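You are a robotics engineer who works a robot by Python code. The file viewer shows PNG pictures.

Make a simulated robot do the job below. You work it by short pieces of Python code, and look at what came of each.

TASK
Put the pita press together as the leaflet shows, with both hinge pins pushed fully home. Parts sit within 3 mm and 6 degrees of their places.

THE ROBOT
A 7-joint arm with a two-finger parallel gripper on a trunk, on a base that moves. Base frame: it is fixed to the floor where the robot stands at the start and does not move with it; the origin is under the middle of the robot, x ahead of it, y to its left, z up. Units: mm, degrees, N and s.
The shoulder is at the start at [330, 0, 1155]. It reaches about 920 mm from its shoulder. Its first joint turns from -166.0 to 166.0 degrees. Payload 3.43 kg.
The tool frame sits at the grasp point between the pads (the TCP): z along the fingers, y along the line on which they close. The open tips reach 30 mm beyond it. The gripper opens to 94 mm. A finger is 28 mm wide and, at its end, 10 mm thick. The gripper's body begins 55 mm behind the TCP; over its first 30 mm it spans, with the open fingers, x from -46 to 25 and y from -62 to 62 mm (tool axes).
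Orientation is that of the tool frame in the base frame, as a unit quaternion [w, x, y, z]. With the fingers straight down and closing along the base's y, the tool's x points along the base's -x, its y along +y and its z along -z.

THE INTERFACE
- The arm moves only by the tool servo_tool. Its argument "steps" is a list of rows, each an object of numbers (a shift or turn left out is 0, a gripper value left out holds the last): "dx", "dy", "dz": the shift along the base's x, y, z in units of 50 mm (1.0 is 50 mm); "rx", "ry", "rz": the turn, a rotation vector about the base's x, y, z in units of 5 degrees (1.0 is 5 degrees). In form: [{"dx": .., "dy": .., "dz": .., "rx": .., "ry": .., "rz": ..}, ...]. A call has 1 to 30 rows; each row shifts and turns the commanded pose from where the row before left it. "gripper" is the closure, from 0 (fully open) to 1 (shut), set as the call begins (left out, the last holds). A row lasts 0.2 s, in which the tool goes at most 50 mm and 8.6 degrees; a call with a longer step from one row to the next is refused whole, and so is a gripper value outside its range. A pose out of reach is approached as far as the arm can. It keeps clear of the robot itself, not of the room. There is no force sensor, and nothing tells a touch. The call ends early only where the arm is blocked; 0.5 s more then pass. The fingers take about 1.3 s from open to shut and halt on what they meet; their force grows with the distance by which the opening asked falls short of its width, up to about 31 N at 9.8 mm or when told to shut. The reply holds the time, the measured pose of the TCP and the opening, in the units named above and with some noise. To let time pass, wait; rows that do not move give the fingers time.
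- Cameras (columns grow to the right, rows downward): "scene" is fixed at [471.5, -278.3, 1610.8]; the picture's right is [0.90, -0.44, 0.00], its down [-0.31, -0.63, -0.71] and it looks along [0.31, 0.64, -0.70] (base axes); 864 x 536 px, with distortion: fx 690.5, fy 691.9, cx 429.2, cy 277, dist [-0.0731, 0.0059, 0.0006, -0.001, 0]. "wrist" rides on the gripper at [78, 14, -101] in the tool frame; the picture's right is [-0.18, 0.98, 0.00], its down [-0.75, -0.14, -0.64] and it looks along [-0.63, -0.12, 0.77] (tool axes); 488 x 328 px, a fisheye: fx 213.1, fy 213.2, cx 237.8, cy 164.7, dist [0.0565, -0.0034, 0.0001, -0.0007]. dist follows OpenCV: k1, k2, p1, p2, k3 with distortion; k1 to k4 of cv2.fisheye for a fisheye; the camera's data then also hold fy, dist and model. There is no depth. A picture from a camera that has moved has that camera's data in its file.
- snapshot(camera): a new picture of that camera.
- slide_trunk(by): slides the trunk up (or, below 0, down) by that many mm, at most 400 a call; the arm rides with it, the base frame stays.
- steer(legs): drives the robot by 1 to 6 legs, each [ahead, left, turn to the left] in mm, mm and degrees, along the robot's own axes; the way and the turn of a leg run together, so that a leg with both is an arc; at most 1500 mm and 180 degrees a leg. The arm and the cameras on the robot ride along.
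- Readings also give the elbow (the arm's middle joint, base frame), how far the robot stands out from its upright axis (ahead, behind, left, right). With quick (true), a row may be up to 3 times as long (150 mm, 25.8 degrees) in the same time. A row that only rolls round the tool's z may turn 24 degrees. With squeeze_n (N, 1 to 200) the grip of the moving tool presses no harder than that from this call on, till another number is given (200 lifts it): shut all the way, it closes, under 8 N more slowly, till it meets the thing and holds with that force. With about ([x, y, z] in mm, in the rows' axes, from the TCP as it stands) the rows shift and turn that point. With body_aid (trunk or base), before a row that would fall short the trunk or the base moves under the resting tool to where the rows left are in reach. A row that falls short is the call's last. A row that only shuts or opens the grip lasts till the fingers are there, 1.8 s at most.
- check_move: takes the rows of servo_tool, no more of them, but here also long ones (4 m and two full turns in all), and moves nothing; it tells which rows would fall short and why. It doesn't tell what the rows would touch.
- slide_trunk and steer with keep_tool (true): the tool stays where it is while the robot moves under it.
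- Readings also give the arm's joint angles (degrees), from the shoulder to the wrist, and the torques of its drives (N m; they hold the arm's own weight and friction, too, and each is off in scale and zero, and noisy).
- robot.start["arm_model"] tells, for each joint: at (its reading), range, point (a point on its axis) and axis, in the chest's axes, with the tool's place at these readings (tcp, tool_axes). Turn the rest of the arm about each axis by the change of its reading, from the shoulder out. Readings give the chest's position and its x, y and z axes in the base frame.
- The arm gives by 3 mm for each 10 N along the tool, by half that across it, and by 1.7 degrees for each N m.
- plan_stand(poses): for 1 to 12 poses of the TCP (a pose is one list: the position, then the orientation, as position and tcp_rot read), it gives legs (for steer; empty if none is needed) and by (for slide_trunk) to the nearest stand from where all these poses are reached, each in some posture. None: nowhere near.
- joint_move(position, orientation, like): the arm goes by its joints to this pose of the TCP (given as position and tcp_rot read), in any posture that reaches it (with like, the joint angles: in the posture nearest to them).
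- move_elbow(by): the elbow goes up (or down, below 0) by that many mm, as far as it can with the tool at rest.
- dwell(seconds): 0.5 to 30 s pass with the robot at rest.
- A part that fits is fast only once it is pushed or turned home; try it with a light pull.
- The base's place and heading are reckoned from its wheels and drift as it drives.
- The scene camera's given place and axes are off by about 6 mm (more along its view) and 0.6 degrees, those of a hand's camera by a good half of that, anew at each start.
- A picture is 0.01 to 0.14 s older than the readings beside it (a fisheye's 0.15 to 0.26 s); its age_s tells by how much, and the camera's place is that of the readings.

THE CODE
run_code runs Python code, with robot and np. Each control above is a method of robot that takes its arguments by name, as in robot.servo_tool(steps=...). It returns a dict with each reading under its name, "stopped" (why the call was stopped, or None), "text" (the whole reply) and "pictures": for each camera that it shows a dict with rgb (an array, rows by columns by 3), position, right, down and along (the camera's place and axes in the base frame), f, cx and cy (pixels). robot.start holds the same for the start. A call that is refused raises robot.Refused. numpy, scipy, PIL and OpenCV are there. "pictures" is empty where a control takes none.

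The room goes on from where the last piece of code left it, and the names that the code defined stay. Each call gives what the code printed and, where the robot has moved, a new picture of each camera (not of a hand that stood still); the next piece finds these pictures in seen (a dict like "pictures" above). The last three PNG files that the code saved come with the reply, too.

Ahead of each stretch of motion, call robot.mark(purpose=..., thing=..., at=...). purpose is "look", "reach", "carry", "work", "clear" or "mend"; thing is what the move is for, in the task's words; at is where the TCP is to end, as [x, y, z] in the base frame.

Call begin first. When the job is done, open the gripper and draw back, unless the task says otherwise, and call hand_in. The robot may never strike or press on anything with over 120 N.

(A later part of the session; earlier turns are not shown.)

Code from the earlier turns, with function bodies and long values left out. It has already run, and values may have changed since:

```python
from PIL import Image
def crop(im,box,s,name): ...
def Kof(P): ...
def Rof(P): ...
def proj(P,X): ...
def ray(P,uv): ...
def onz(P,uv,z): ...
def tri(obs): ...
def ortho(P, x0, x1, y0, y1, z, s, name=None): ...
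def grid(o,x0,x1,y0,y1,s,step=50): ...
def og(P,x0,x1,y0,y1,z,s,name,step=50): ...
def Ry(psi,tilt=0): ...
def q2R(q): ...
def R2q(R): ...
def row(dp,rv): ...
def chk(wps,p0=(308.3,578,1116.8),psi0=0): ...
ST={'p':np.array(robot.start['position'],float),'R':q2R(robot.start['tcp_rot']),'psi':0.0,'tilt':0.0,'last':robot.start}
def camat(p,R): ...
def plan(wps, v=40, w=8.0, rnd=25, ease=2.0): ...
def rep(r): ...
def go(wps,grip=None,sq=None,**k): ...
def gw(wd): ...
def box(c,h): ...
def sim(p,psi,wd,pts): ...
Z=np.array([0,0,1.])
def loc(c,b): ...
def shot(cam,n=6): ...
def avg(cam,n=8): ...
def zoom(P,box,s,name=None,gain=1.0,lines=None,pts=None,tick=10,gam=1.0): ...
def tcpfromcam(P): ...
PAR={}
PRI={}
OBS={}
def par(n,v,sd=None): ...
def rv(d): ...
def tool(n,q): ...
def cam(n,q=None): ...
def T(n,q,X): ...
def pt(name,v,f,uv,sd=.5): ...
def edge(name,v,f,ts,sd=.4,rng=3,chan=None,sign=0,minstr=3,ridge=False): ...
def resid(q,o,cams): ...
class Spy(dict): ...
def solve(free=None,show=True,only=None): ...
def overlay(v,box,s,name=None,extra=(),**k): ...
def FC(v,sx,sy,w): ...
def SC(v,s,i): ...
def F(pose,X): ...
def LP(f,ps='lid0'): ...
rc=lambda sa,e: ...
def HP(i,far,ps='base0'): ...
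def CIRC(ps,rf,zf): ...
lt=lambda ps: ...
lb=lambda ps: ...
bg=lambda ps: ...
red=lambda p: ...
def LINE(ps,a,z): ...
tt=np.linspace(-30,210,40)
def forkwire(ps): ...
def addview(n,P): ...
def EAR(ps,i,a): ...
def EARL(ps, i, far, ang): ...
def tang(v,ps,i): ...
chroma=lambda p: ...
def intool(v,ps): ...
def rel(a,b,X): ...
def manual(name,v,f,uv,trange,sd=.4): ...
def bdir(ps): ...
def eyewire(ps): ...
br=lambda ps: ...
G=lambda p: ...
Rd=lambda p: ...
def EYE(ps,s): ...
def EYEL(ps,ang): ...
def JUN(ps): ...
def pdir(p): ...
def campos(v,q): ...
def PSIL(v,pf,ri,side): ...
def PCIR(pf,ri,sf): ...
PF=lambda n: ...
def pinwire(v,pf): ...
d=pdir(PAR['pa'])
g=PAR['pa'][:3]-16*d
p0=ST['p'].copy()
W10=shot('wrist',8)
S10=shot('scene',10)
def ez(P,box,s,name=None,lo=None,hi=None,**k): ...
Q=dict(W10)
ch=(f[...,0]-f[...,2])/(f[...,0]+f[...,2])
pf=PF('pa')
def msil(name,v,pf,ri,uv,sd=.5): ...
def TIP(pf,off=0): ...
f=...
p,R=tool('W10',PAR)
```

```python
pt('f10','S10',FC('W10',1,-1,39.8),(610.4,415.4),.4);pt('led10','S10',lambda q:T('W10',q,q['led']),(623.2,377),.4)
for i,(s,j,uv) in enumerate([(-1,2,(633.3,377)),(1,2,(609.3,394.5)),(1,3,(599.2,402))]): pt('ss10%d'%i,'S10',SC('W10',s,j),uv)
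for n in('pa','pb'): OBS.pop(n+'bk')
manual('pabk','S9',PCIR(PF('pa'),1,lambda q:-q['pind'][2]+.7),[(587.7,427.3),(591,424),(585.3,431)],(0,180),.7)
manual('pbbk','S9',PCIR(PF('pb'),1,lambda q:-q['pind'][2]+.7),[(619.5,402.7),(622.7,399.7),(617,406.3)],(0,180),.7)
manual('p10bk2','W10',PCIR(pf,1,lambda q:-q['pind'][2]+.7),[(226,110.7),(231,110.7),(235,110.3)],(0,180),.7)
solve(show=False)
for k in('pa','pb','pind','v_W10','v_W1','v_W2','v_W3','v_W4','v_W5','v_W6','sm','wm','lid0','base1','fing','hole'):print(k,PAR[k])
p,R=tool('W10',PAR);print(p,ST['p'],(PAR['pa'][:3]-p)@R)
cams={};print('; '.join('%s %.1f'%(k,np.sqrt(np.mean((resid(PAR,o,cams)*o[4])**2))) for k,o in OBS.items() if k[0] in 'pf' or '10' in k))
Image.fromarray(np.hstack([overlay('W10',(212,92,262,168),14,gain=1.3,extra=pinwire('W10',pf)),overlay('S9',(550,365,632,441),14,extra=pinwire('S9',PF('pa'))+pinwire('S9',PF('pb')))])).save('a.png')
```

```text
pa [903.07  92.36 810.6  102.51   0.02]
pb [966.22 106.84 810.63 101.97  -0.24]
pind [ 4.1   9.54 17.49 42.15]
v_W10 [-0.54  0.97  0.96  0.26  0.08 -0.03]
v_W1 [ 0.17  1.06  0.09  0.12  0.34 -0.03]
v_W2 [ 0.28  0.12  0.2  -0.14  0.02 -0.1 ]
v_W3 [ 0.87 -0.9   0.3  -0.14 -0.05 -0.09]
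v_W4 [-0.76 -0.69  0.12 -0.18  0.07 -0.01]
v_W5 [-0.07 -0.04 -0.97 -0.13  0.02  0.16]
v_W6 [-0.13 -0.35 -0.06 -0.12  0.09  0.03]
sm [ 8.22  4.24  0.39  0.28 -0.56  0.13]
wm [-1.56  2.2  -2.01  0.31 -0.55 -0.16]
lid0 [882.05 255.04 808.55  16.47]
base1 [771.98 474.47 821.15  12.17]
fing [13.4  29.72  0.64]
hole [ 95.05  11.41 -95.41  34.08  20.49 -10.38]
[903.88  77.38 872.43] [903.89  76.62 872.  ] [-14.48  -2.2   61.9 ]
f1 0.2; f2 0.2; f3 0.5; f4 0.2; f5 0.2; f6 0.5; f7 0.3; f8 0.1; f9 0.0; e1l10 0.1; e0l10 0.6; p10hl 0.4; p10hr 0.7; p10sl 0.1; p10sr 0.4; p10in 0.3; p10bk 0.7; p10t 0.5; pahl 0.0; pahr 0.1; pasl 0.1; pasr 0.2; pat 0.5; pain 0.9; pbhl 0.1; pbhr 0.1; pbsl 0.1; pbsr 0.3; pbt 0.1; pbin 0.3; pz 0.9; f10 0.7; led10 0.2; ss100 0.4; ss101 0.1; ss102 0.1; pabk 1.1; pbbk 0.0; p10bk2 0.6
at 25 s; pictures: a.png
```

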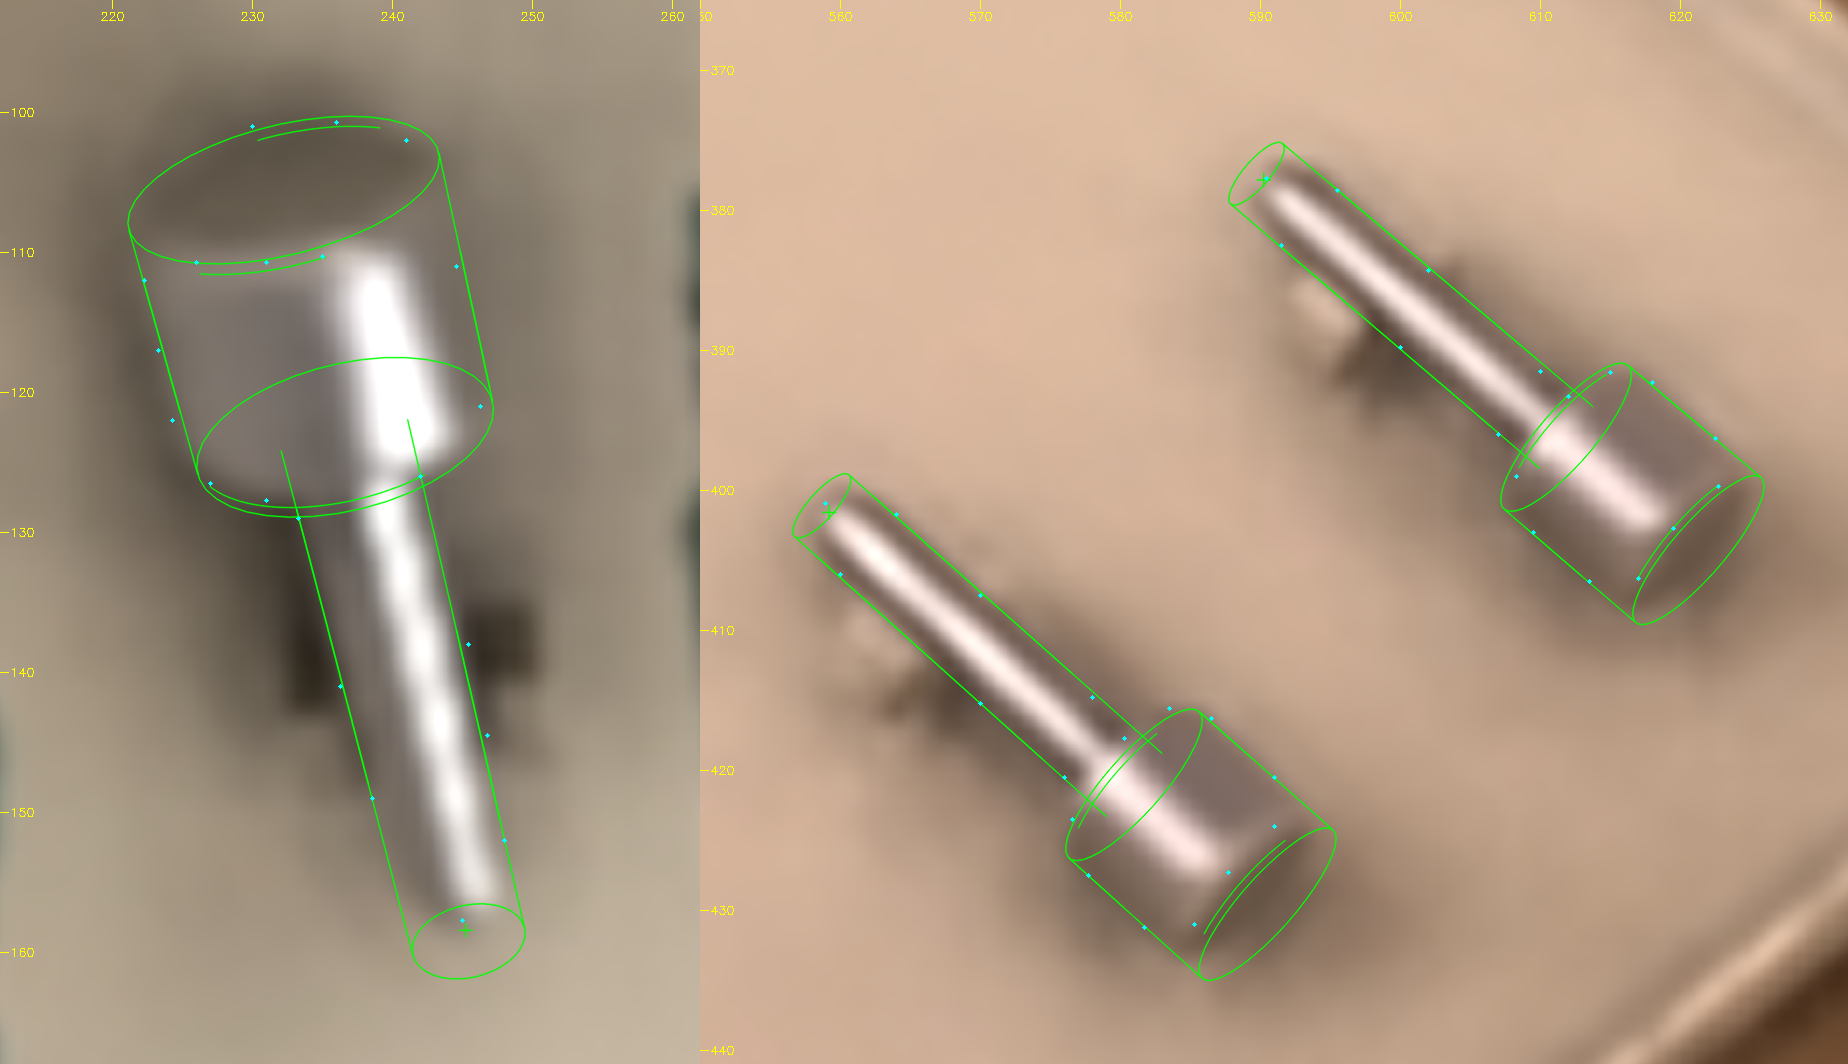

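```python
Rm=Ry(ST['psi']).as_matrix();g=ST['p']+Rm@np.array([1.8,-2.1,0]);g[2]=834
r=go([(g[0],g[1],858,102.1),(*g,102.1)],v=18,ease=1.5,grip=gw(34))
r=robot.servo_tool(steps=[{}],gripper=1.0);ST['last']=r;rep(r)
W11=shot('wrist',10);S11=shot('scene',8);addview('W11',W11);addview('S11',S11)
Image.fromarray(np.hstack([ez(W11,(195,95,285,200),9,tick=10,lo=10,hi=170),zoom(S11,(545,365,635,470),9,gain=1.2)])).save('a.png')
```

```text
t 26.4 stop None pos [906.1, 74.5, 833.2] err [-0.19 -0.75 -0.8 ] roterr [-0.23 -0.11  0.08] w 33.8
  q [-43.2, 65.6, 70.0, 67.9, -59.9, -97.5, -120.5] tq [-1.55, 19.27, -12.38, 1.88, -0.96, 0.16, 0.35] elbow [606.4, 209.7, 1015.7] chest [330.7, -0.3, 1154.3] [0.4, 3.2, -0.3]
t 27.4 stop None pos [906.2, 74.6, 833.7] err [-0.09 -0.65 -0.3 ] roterr [-0.16 -0.02  0.08] w 18.8
  q [-43.1, 65.7, 70.0, 67.9, -59.9, -97.5, -120.5] tq [-1.73, 19.73, -12.49, 1.68, -0.99, 0.2, 0.36] elbow [605.0, 207.9, 1012.8] chest [330.7, -0.3, 1154.3] [0.4, 3.2, -0.3]
at 27 s; pictures: scene, wrist, a.png
```

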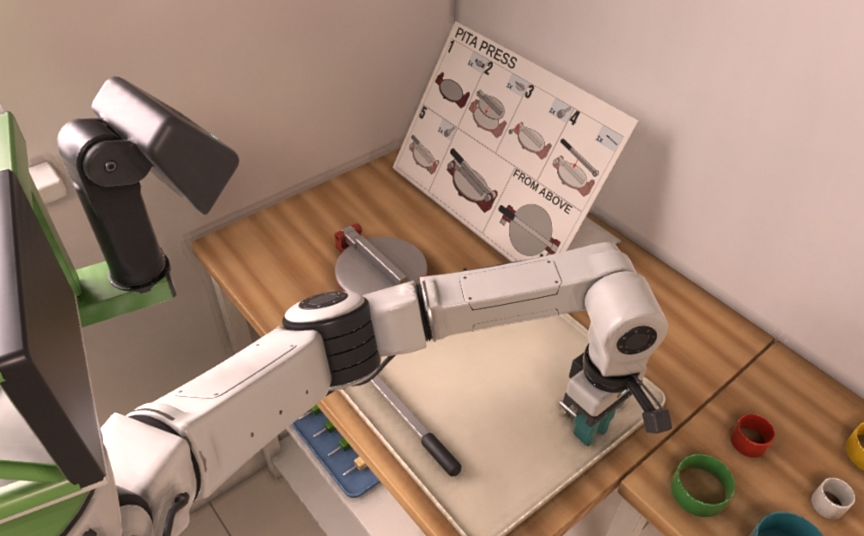

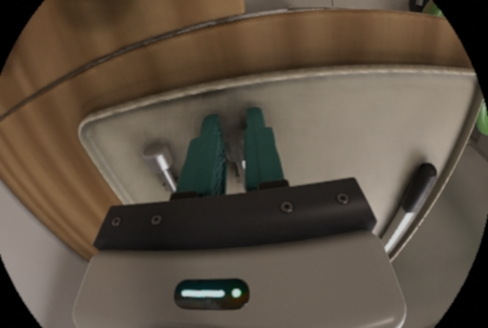

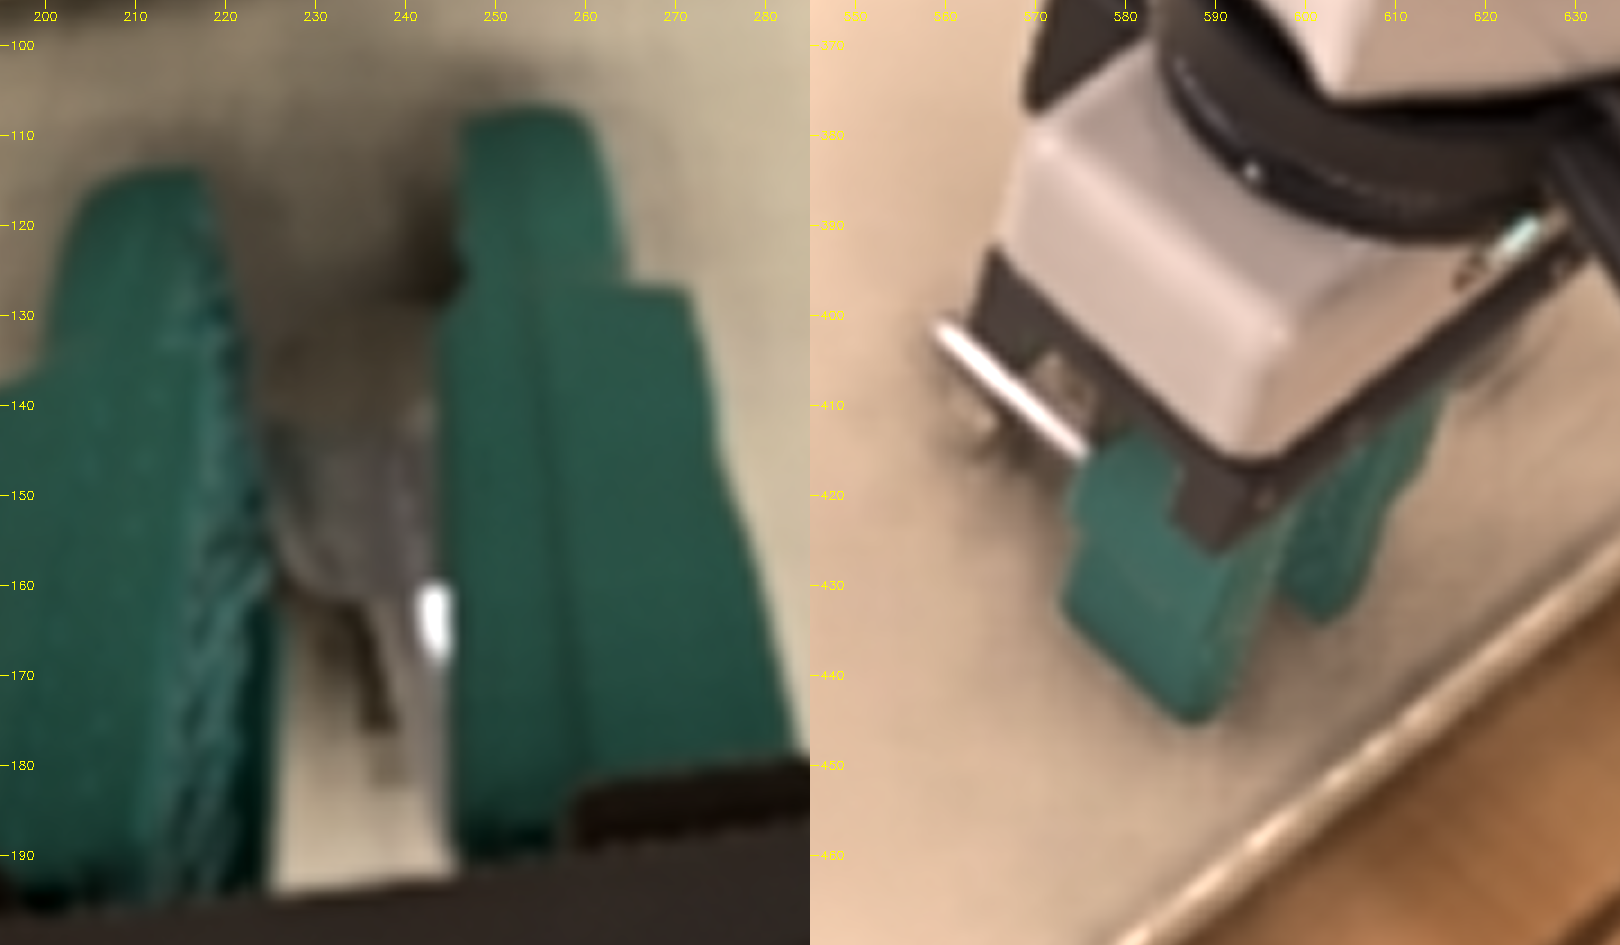

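```python
# pin in hand: (x,y,z in tool, yaw, pitch); points along tool -x
def HELD(v,n):
    def f(q):
        h=q[n];p,R=tool(v,q);y,e=np.radians(h[3]),np.radians(h[4]);d=R@np.array([-np.cos(y)*np.cos(e),np.sin(y)*np.cos(e),-np.sin(e)])
        return np.r_[p+R@h[:3],np.degrees(np.arctan2(d[1],d[0])),np.degrees(np.arcsin(d[2]))]
    return f
par('ha',[-17,0,23,0,0],[3,.3,3,.5,2]);hf=HELD('W11','ha')
OBS['ha_same']=('x',None,lambda q:(hf(q)-q['pa']),None,np.array([.8,.8,.4,1.5,.7]))
msil('p11sl','W11',hf,0,[(235.6,164),(237.6,170),(239.2,176),(241.3,184)])
manual('p11in','W11',PCIR(hf,1,lambda q:-.7),[(227.3,159.3),(230,161.3),(234,162)],(0,180))
pt('p11t','S11',TIP(hf,-1),(558.7,400.7),.5)
pt('led11','S11',lambda q:T('W11',q,q['led']),(619,394.7),.7)
solve(show=False)
for k in('pa','ha','pind','v_W11','wm','base1','hole'):print(k,PAR[k])
print(tool('W11',PAR)[0],ST['p'])
overlay('W11',(205,115,275,200),12,'a.png',gain=1.8,extra=pinwire('W11',hf))
U,V=bdir('base1');h=PAR['hole'];ha=PAR['ha']
hole=F(PAR['base1'],[-h[4],h[0],h[1]]);print(hole)
g=hole-(6+PAR['pind'][3]-ha[0])*U+ha[2]*Z;print(g)
robot.mark(purpose="carry",thing="first hinge pin",at=g.tolist())
p0=ST['p'].copy();ps=PAR['base1'][3]
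r=go([(p0[0],p0[1],870,ST['psi']),(880,120,915,90),(*(g-12*U-70*V)[:2],915,ps+5),(*(g-12*U)[:2],885,ps),(*(g-8*U),ps),(*g,ps)],v=40,w=8.3,ease=1.5)
W12=shot('wrist',10);S12=shot('scene',10);addview('W12',W12);addview('S12',S12)
overlay('W12',(110,80,330,215),7,'b.png',gain=1.4,extra=pinwire('W12',HELD('W12','ha'))+forkwire('base1'))
zoom(S12,(290,195,380,285),14,'c.png',gain=1.3)
```

```text
pa [902.74  92.57 811.21 102.48  -0.07]
ha [-19.17  -0.4   22.29   0.07  -0.02]
pind [ 4.15  9.6  17.5  41.96]
v_W11 [ 0.05 -0.69 -0.77 -0.08  0.02  0.01]
wm [-1.64  2.14 -1.61  0.29 -0.56 -0.22]
base1 [772.02 474.46 821.01  12.21]
hole [ 94.96  11.37 -95.31  34.05  20.46 -10.37]
[906.54  75.41 833.98] [906.29  75.25 834.  ]
[731.95 562.95 832.37]
[666.33 548.75 854.66]
t 31.5 stop None pos [666.7, 548.0, 855.0] err [ 0.37 -0.75  0.34] roterr [ 0.01 -0.11  0.08] w 18.7
  q [-85.4, 76.5, 78.0, 46.7, -72.0, -89.2, 27.7] tq [-2.0, 21.74, -11.17, 0.66, -0.99, 0.22, 0.33] elbow [396.2, 358.4, 1074.5] chest [330.7, 1.3, 1153.5] [0.4, 3.2, -0.3]
at 32 s; pictures: scene, wrist, a.png, b.png, c.png
```

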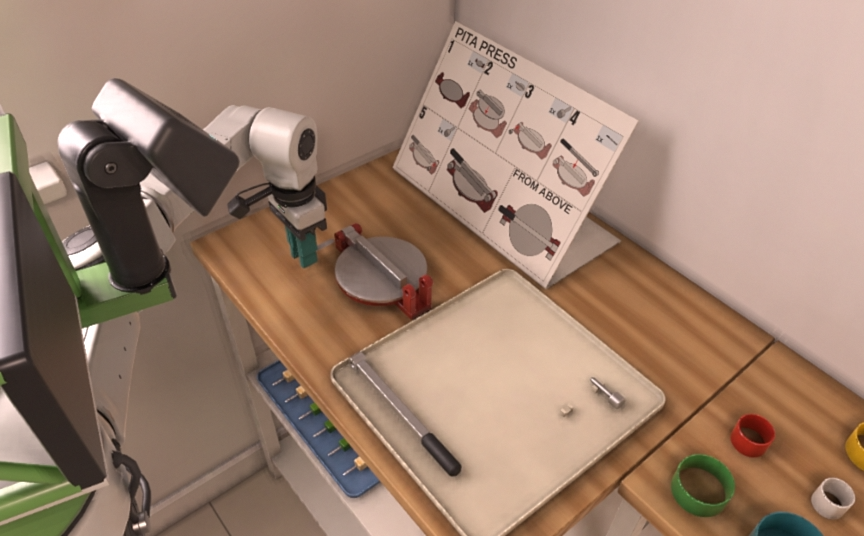

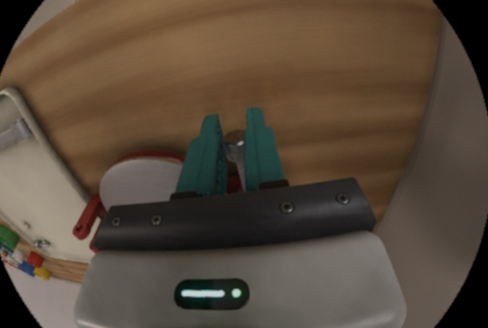

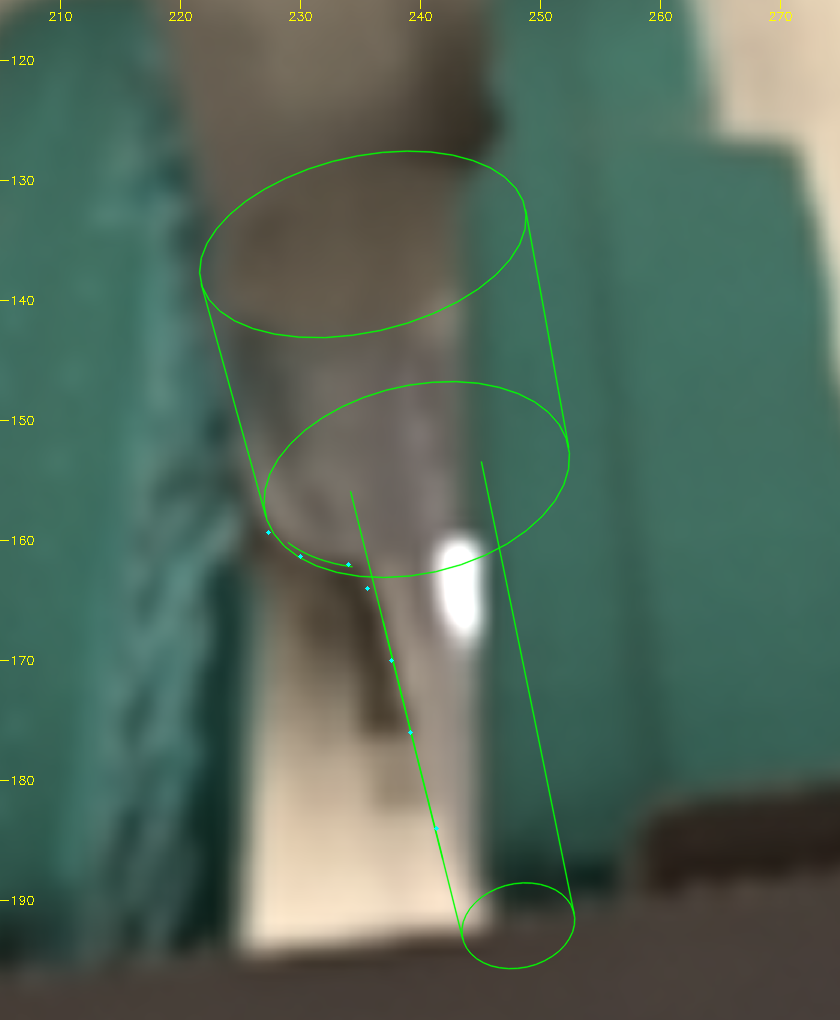

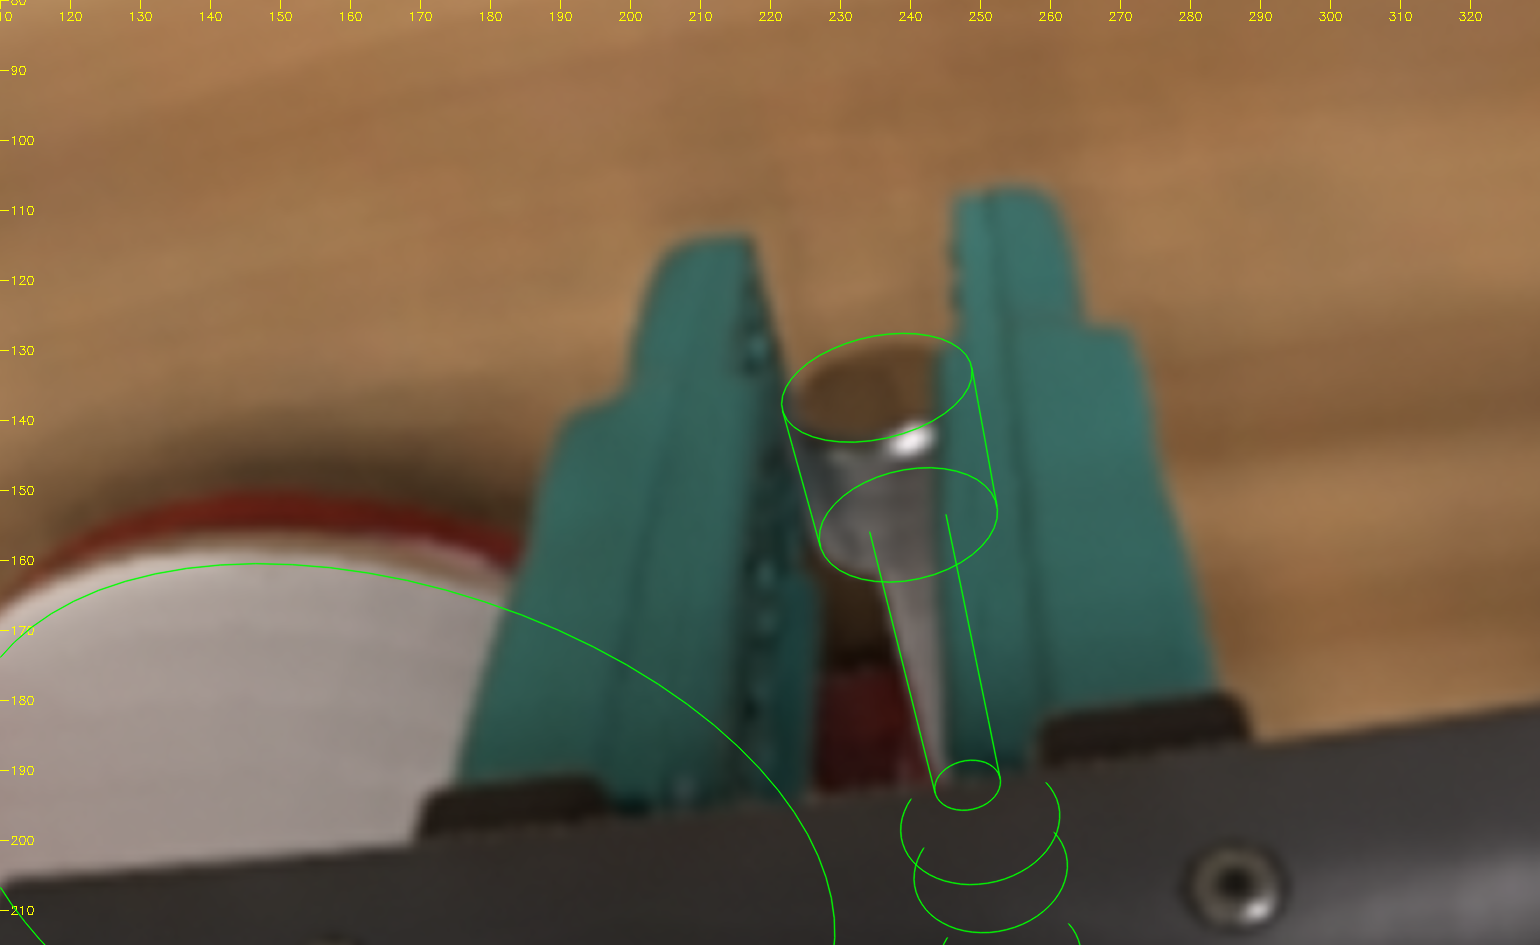

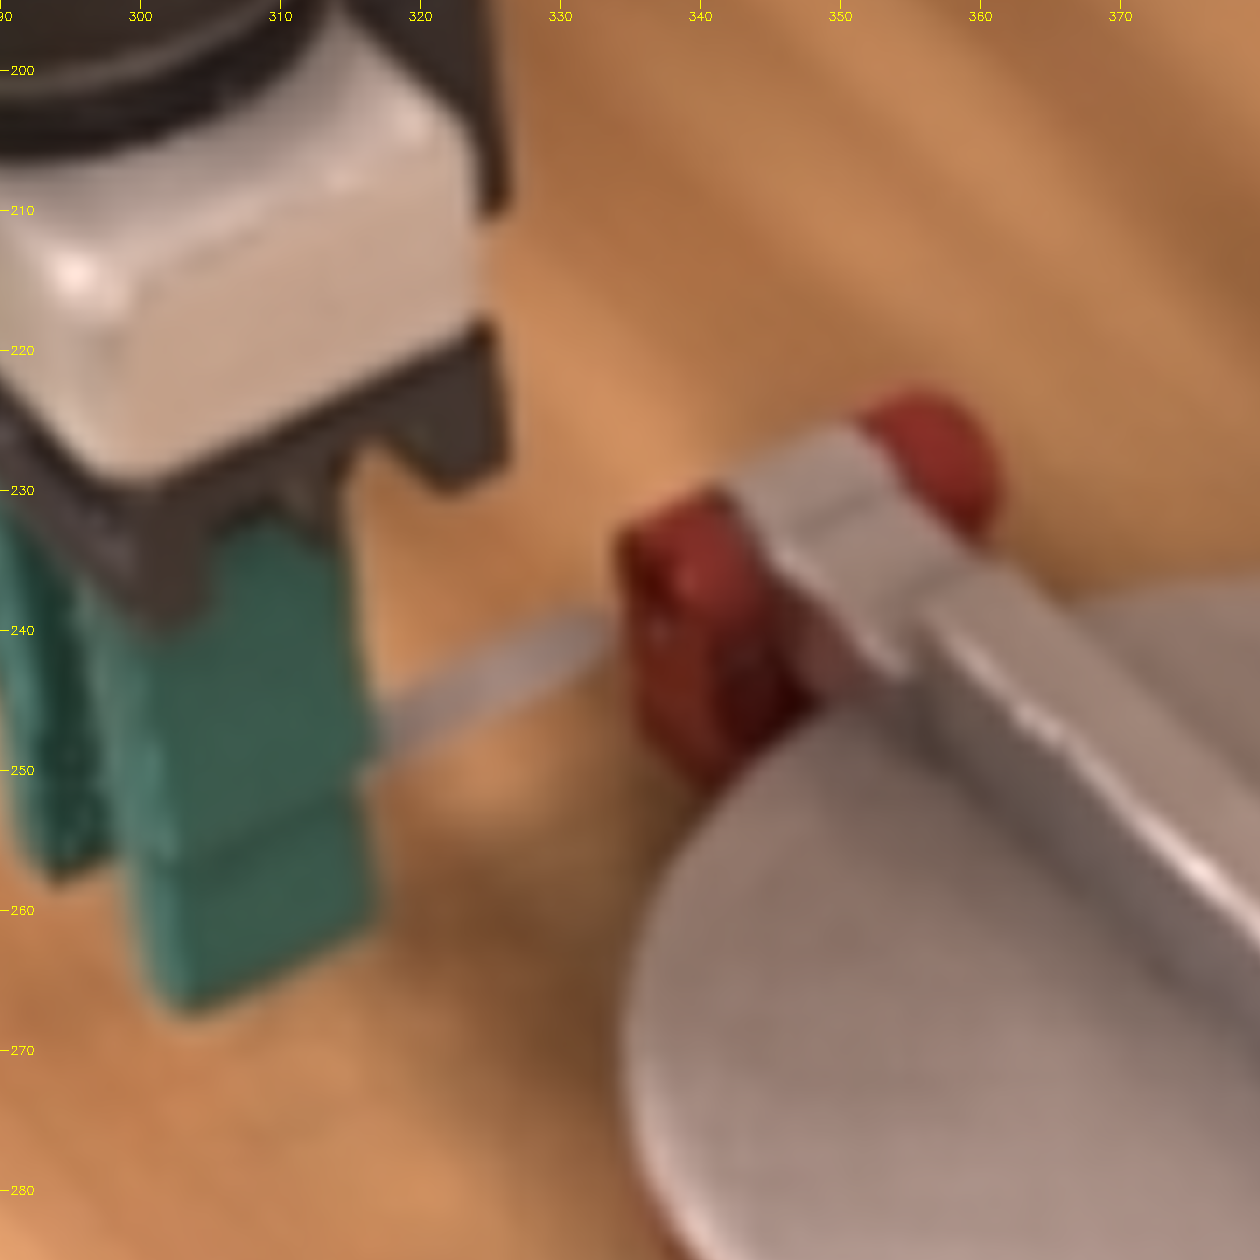

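```python
hf=HELD('W12','ha');blue=lambda p:300*(p[:,2]-p[:,0])/(p[:,0]+p[:,2]+5)
par('lid5',np.r_[PAR['base1'][:2],PAR['base1'][2]+6,PAR['base1'][3]+180]);OBS['l5']=('x',None,lambda q:np.r_[q['lid5'][2]-q['lidd'][1]-q['base1'][2],q['lid5'][3]-180-q['base1'][3]],None,np.array([.3,.5]))
for rg in(2.5,1.5):
    print([edge('p12s%d'%s,'S12',PSIL('S12',hf,0,s),np.r_[12:36:3],rng=rg,chan=blue,sd=.3) for s in(-1,1)],
      edge('p12w','W12',PSIL('W12',hf,0,1),np.r_[14:36:3],rng=rg,chan=G,sd=.3),
      edge('ld12','W12',lt('lid5'),np.r_[-20:80:6],rng=rg,chan=lambda p:p[:,2]),edge('ls12','S12',lt('lid5'),np.r_[-50:40:6,125:245:6],rng=rg,chan=blue))
    solve(show=False)
print(PAR['v_W12'],PAR['ha'],PAR['lid5'],PAR['base1'])
def pinrel(f,ps,i):
    p=f(PAR);tip=TIP(f)(PAR);h=PAR['hole']
    a=F([0,0,0,-PAR[ps][3]],tip-PAR[ps][:3])-[-h[4],h[2*i],h[2*i+1]];print('tip rel hole (a,b,z)',a,'yaw',p[3]-PAR[ps][3],'pitch',p[4]);return a
pinrel(hf,'base1',0)
def holec(ps,i,r=4.3,far=0):
    t=np.linspace(0,2*np.pi,30);h=PAR['hole'];return F(PAR[ps],np.c_[np.full(30,-h[5] if far else -h[4]),h[2*i]+r*np.cos(t),h[2*i+1]+r*np.sin(t)])
overlay('W12',(65,140,260,260),8,'b.png',gain=1.8,extra=pinwire('W12',hf)+forkwire('base1')+[holec('base1',1),br('base1')(PAR,np.r_[0:360:5])])
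Image.fromarray(np.vstack([overlay('S12',(310,218,370,255),22,gain=1.5,extra=pinwire('S12',hf)+[holec('base1',0),EAR('base1',0,0)(PAR,tt)]),zoom(S12,(310,218,370,255),22,gain=1.5)])).save('c.png')
```

```text
[7, 8] 8 17 35
[8, 8] 8 17 35
[ 0.23 -0.48  0.67 -0.05 -0.01 -0.06] [-19.7   -0.42  22.77   0.38   0.83] [772.53 473.68 824.64 192.28] [772.53 473.96 819.35  12.29]
tip rel hole (a,b,z) [-6.44 -0.08  1.93] yaw 0.4491839663304731 pitch 0.8708186016083559
at 32 s; pictures: b.png, c.png
```

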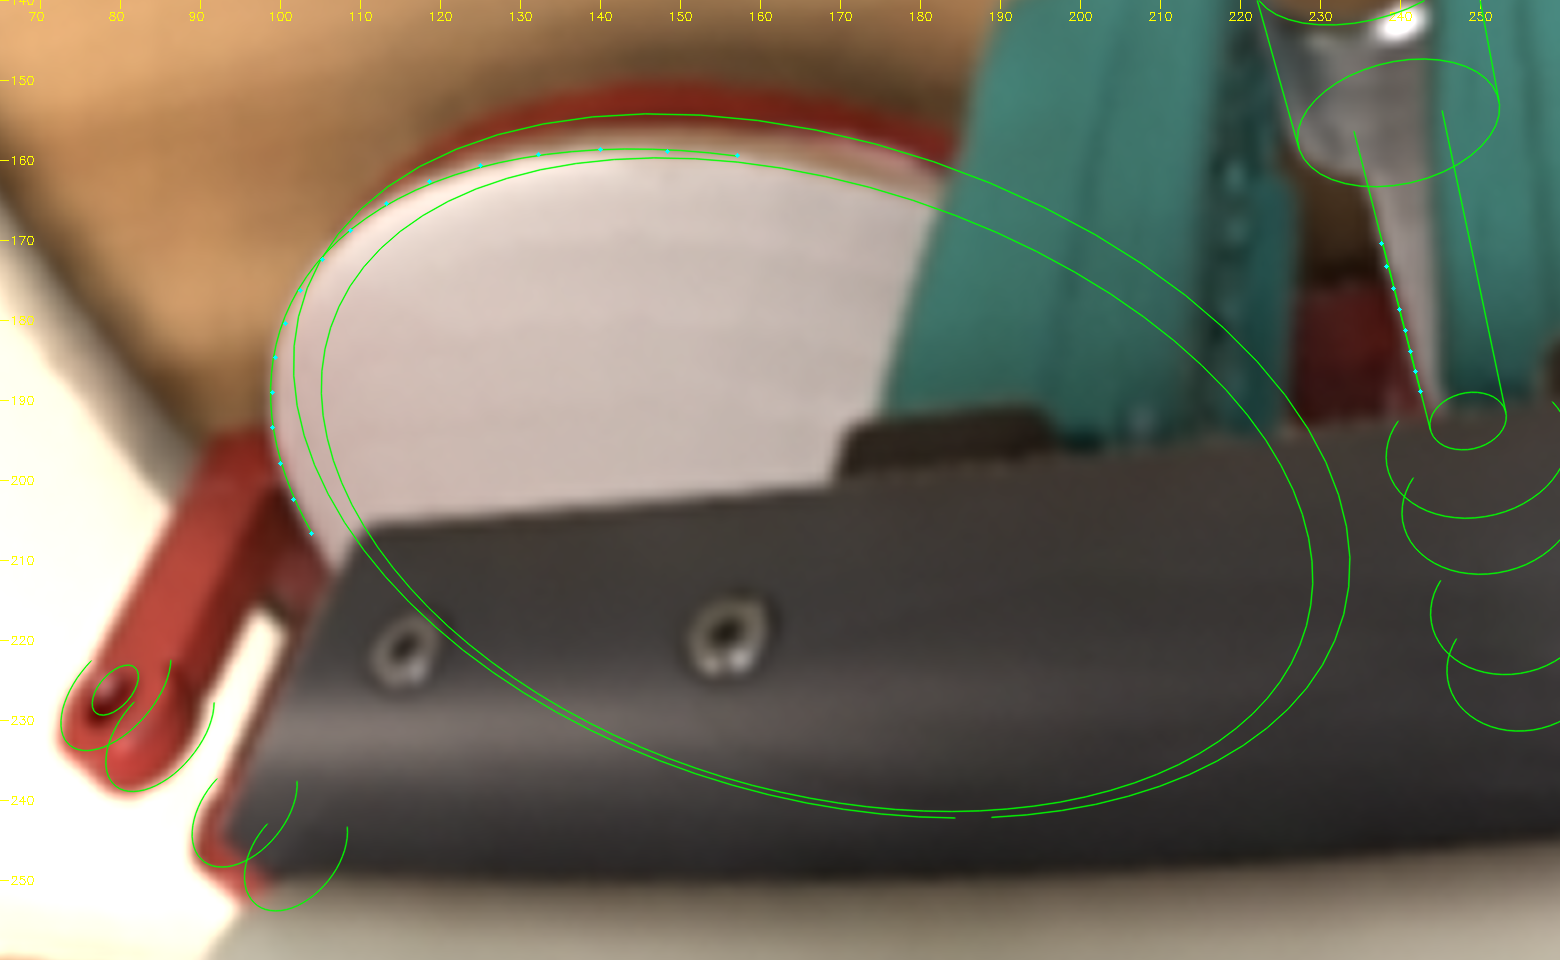

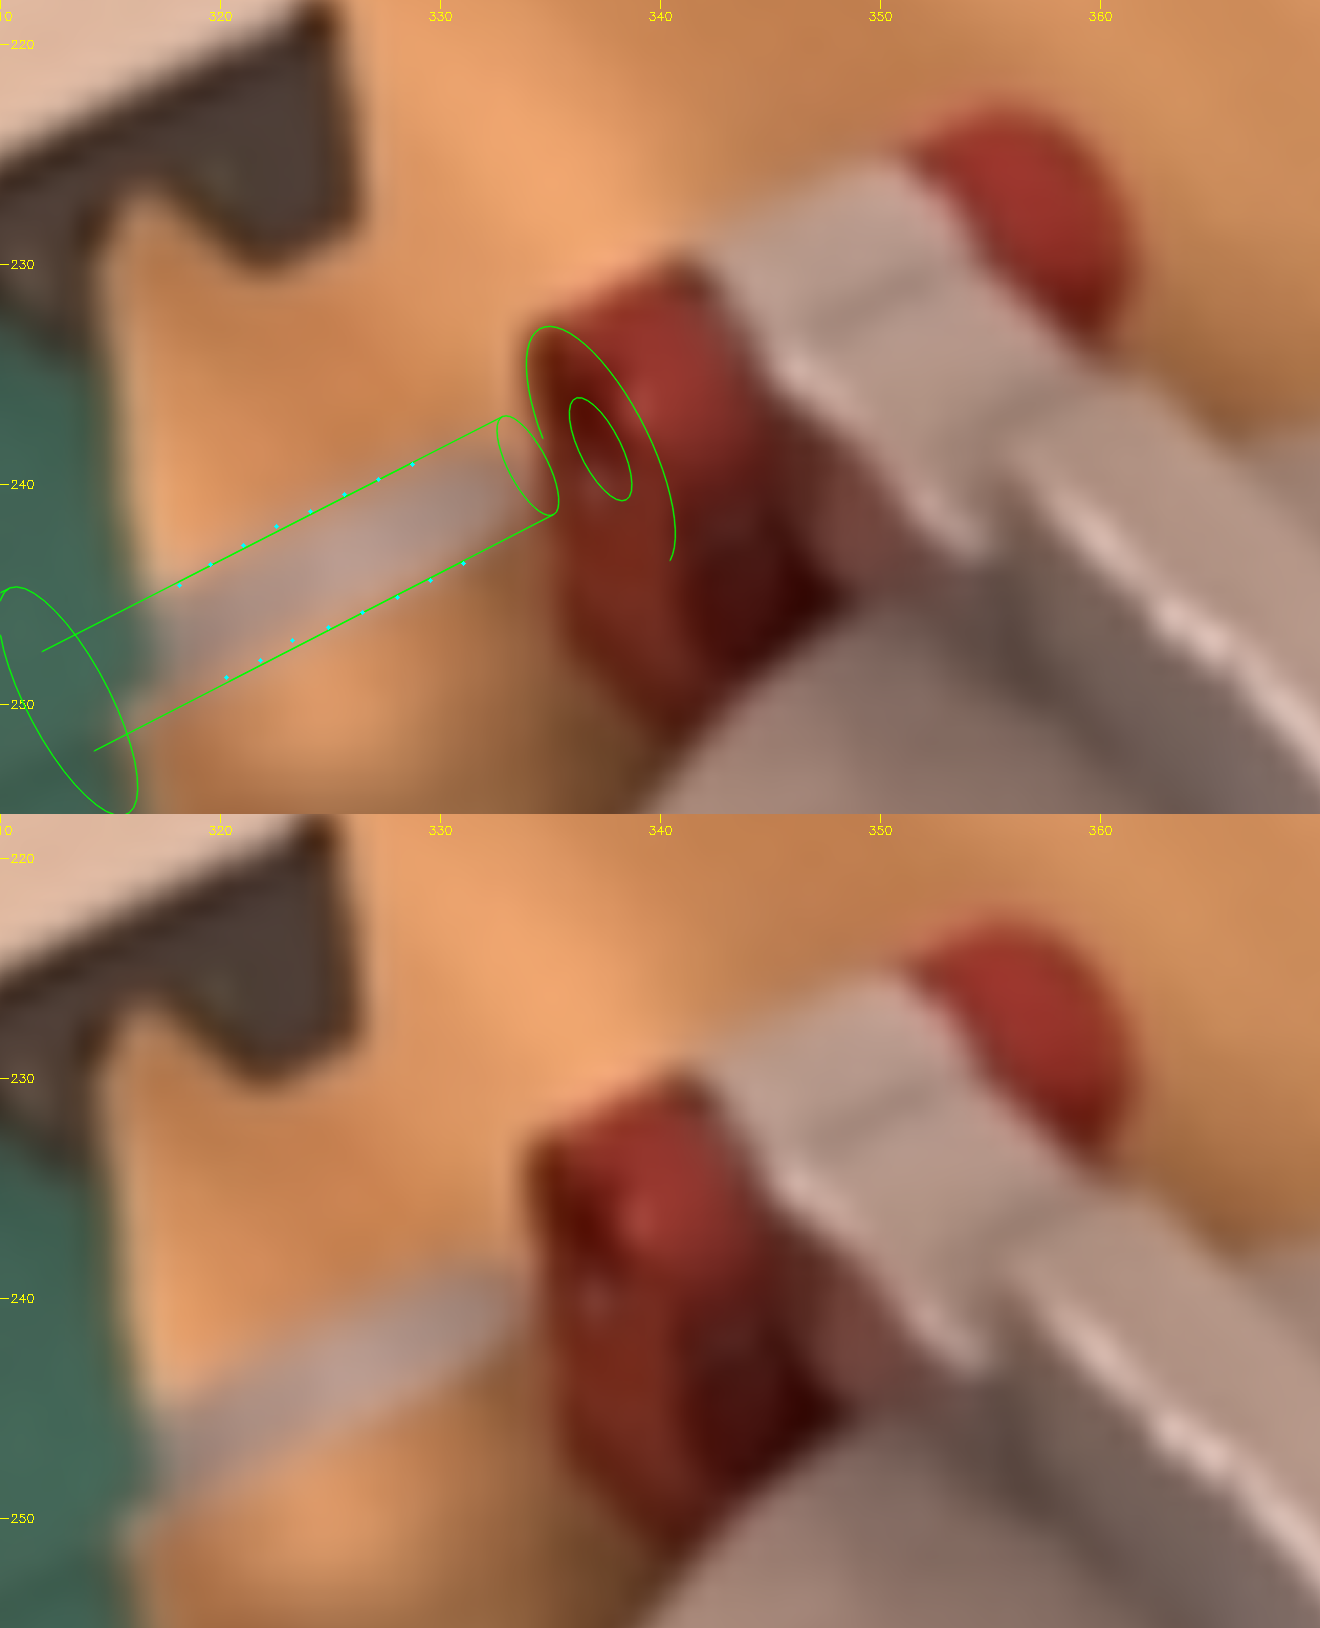

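```python
print(edge('ls12','S12',lt('lid5'),np.r_[-50:-15:6,135:245:6],rng=1.5,chan=blue))
pt('h12t','W12',HP(1,0,'base1'),(78.9,226.6),.4)
print(edge('e12a','W12',EARL('base1',1,0,tang('W12','base1',1)[1]),[.2,.5,.8],rng=2,chan=chroma,sd=.4),edge('e12b','W12',EAR('base1',1,1),np.r_[20:120:15],rng=2,chan=chroma,sd=.5))
manual('pil12','W12',lambda q,t:F(q['base1'],np.c_[np.full(len(t),-q['hole'][4]+.5),np.full(len(t),q['hole'][0]-q['ear'][0]+.5),t]),[(238.7,188),(239,191)],(-15,12),.7)
solve(show=False)
print(PAR['v_W12'],PAR['ha'],PAR['lid5'],PAR['base1'],PAR['hole'])
a=pinrel(hf,'base1',0)
print(proj(cam('S12'),HP(0,0,'base1')(PAR)))
overlay('W12',(65,140,260,260),8,'b.png',gain=1.4,extra=forkwire('base1')+[holec('base1',1)])
```

```text
25
3 7
[ 1.   -0.26  0.51 -0.03 -0.   -0.02] [-19.55  -0.38  22.61   0.41   0.85] [772.95 474.5  824.84 192.27] [772.42 473.89 819.47  12.28] [ 94.61  11.17 -94.85  34.07  20.4  -10.42]
tip rel hole (a,b,z) [-5.74  0.12  1.68] yaw 0.5315569214239577 pitch 0.8898885867941626
[[337.37 238.33]]
at 32 s; pictures: b.png
```

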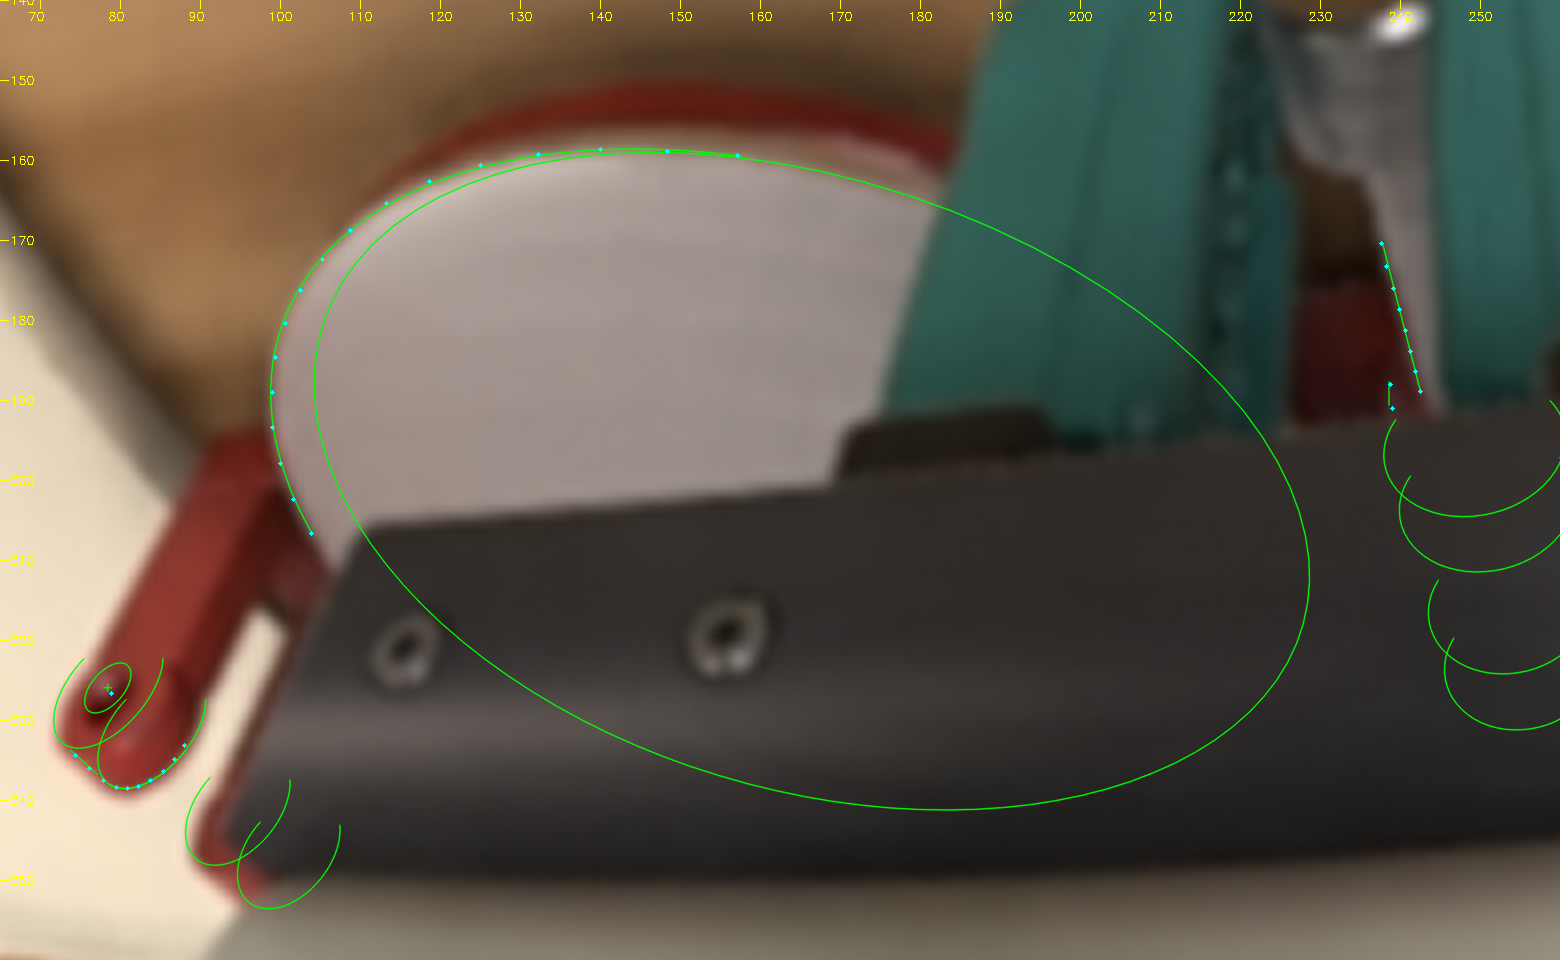

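```python
U,V=bdir('base1');p0=ST['p'].copy();ps=ST['psi']-.2
robot.mark(purpose="work",thing="first hinge pin",at=(p0+48*U-1.3*Z).tolist())
r=go([(*(p0+2.5*U-1.3*Z),ps),(*(p0+24*U-1.3*Z),ps)],v=4,ease=1)
W13=shot('wrist',8);S13=shot('scene',8);addview('W13',W13);addview('S13',S13)
Image.fromarray(np.vstack([zoom(S12,(300,210,440,325),7,gain=1.3),zoom(S13,(300,210,440,325),7,gain=1.3)])).save('c.png')
overlay('W13',(65,110,290,240),7,'b.png',gain=1.5,extra=forkwire('base1')+pinwire('W13',HELD('W13','ha')))
```

```text
t 33.4 stop None pos [689.4, 553.5, 853.4] err [-0.38 -0.36  0.04] roterr [-0.02  0.23 -0.07] w 18.7
  q [-80.0, 77.4, 76.7, 38.3, -71.7, -88.3, 30.8] tq [-1.12, 23.28, -10.81, 1.23, -1.22, 0.38, 0.36] elbow [431.4, 354.0, 1083.2] chest [330.7, 1.3, 1153.5] [0.4, 3.2, -0.3]
at 33 s; pictures: scene, wrist, c.png, b.png
```

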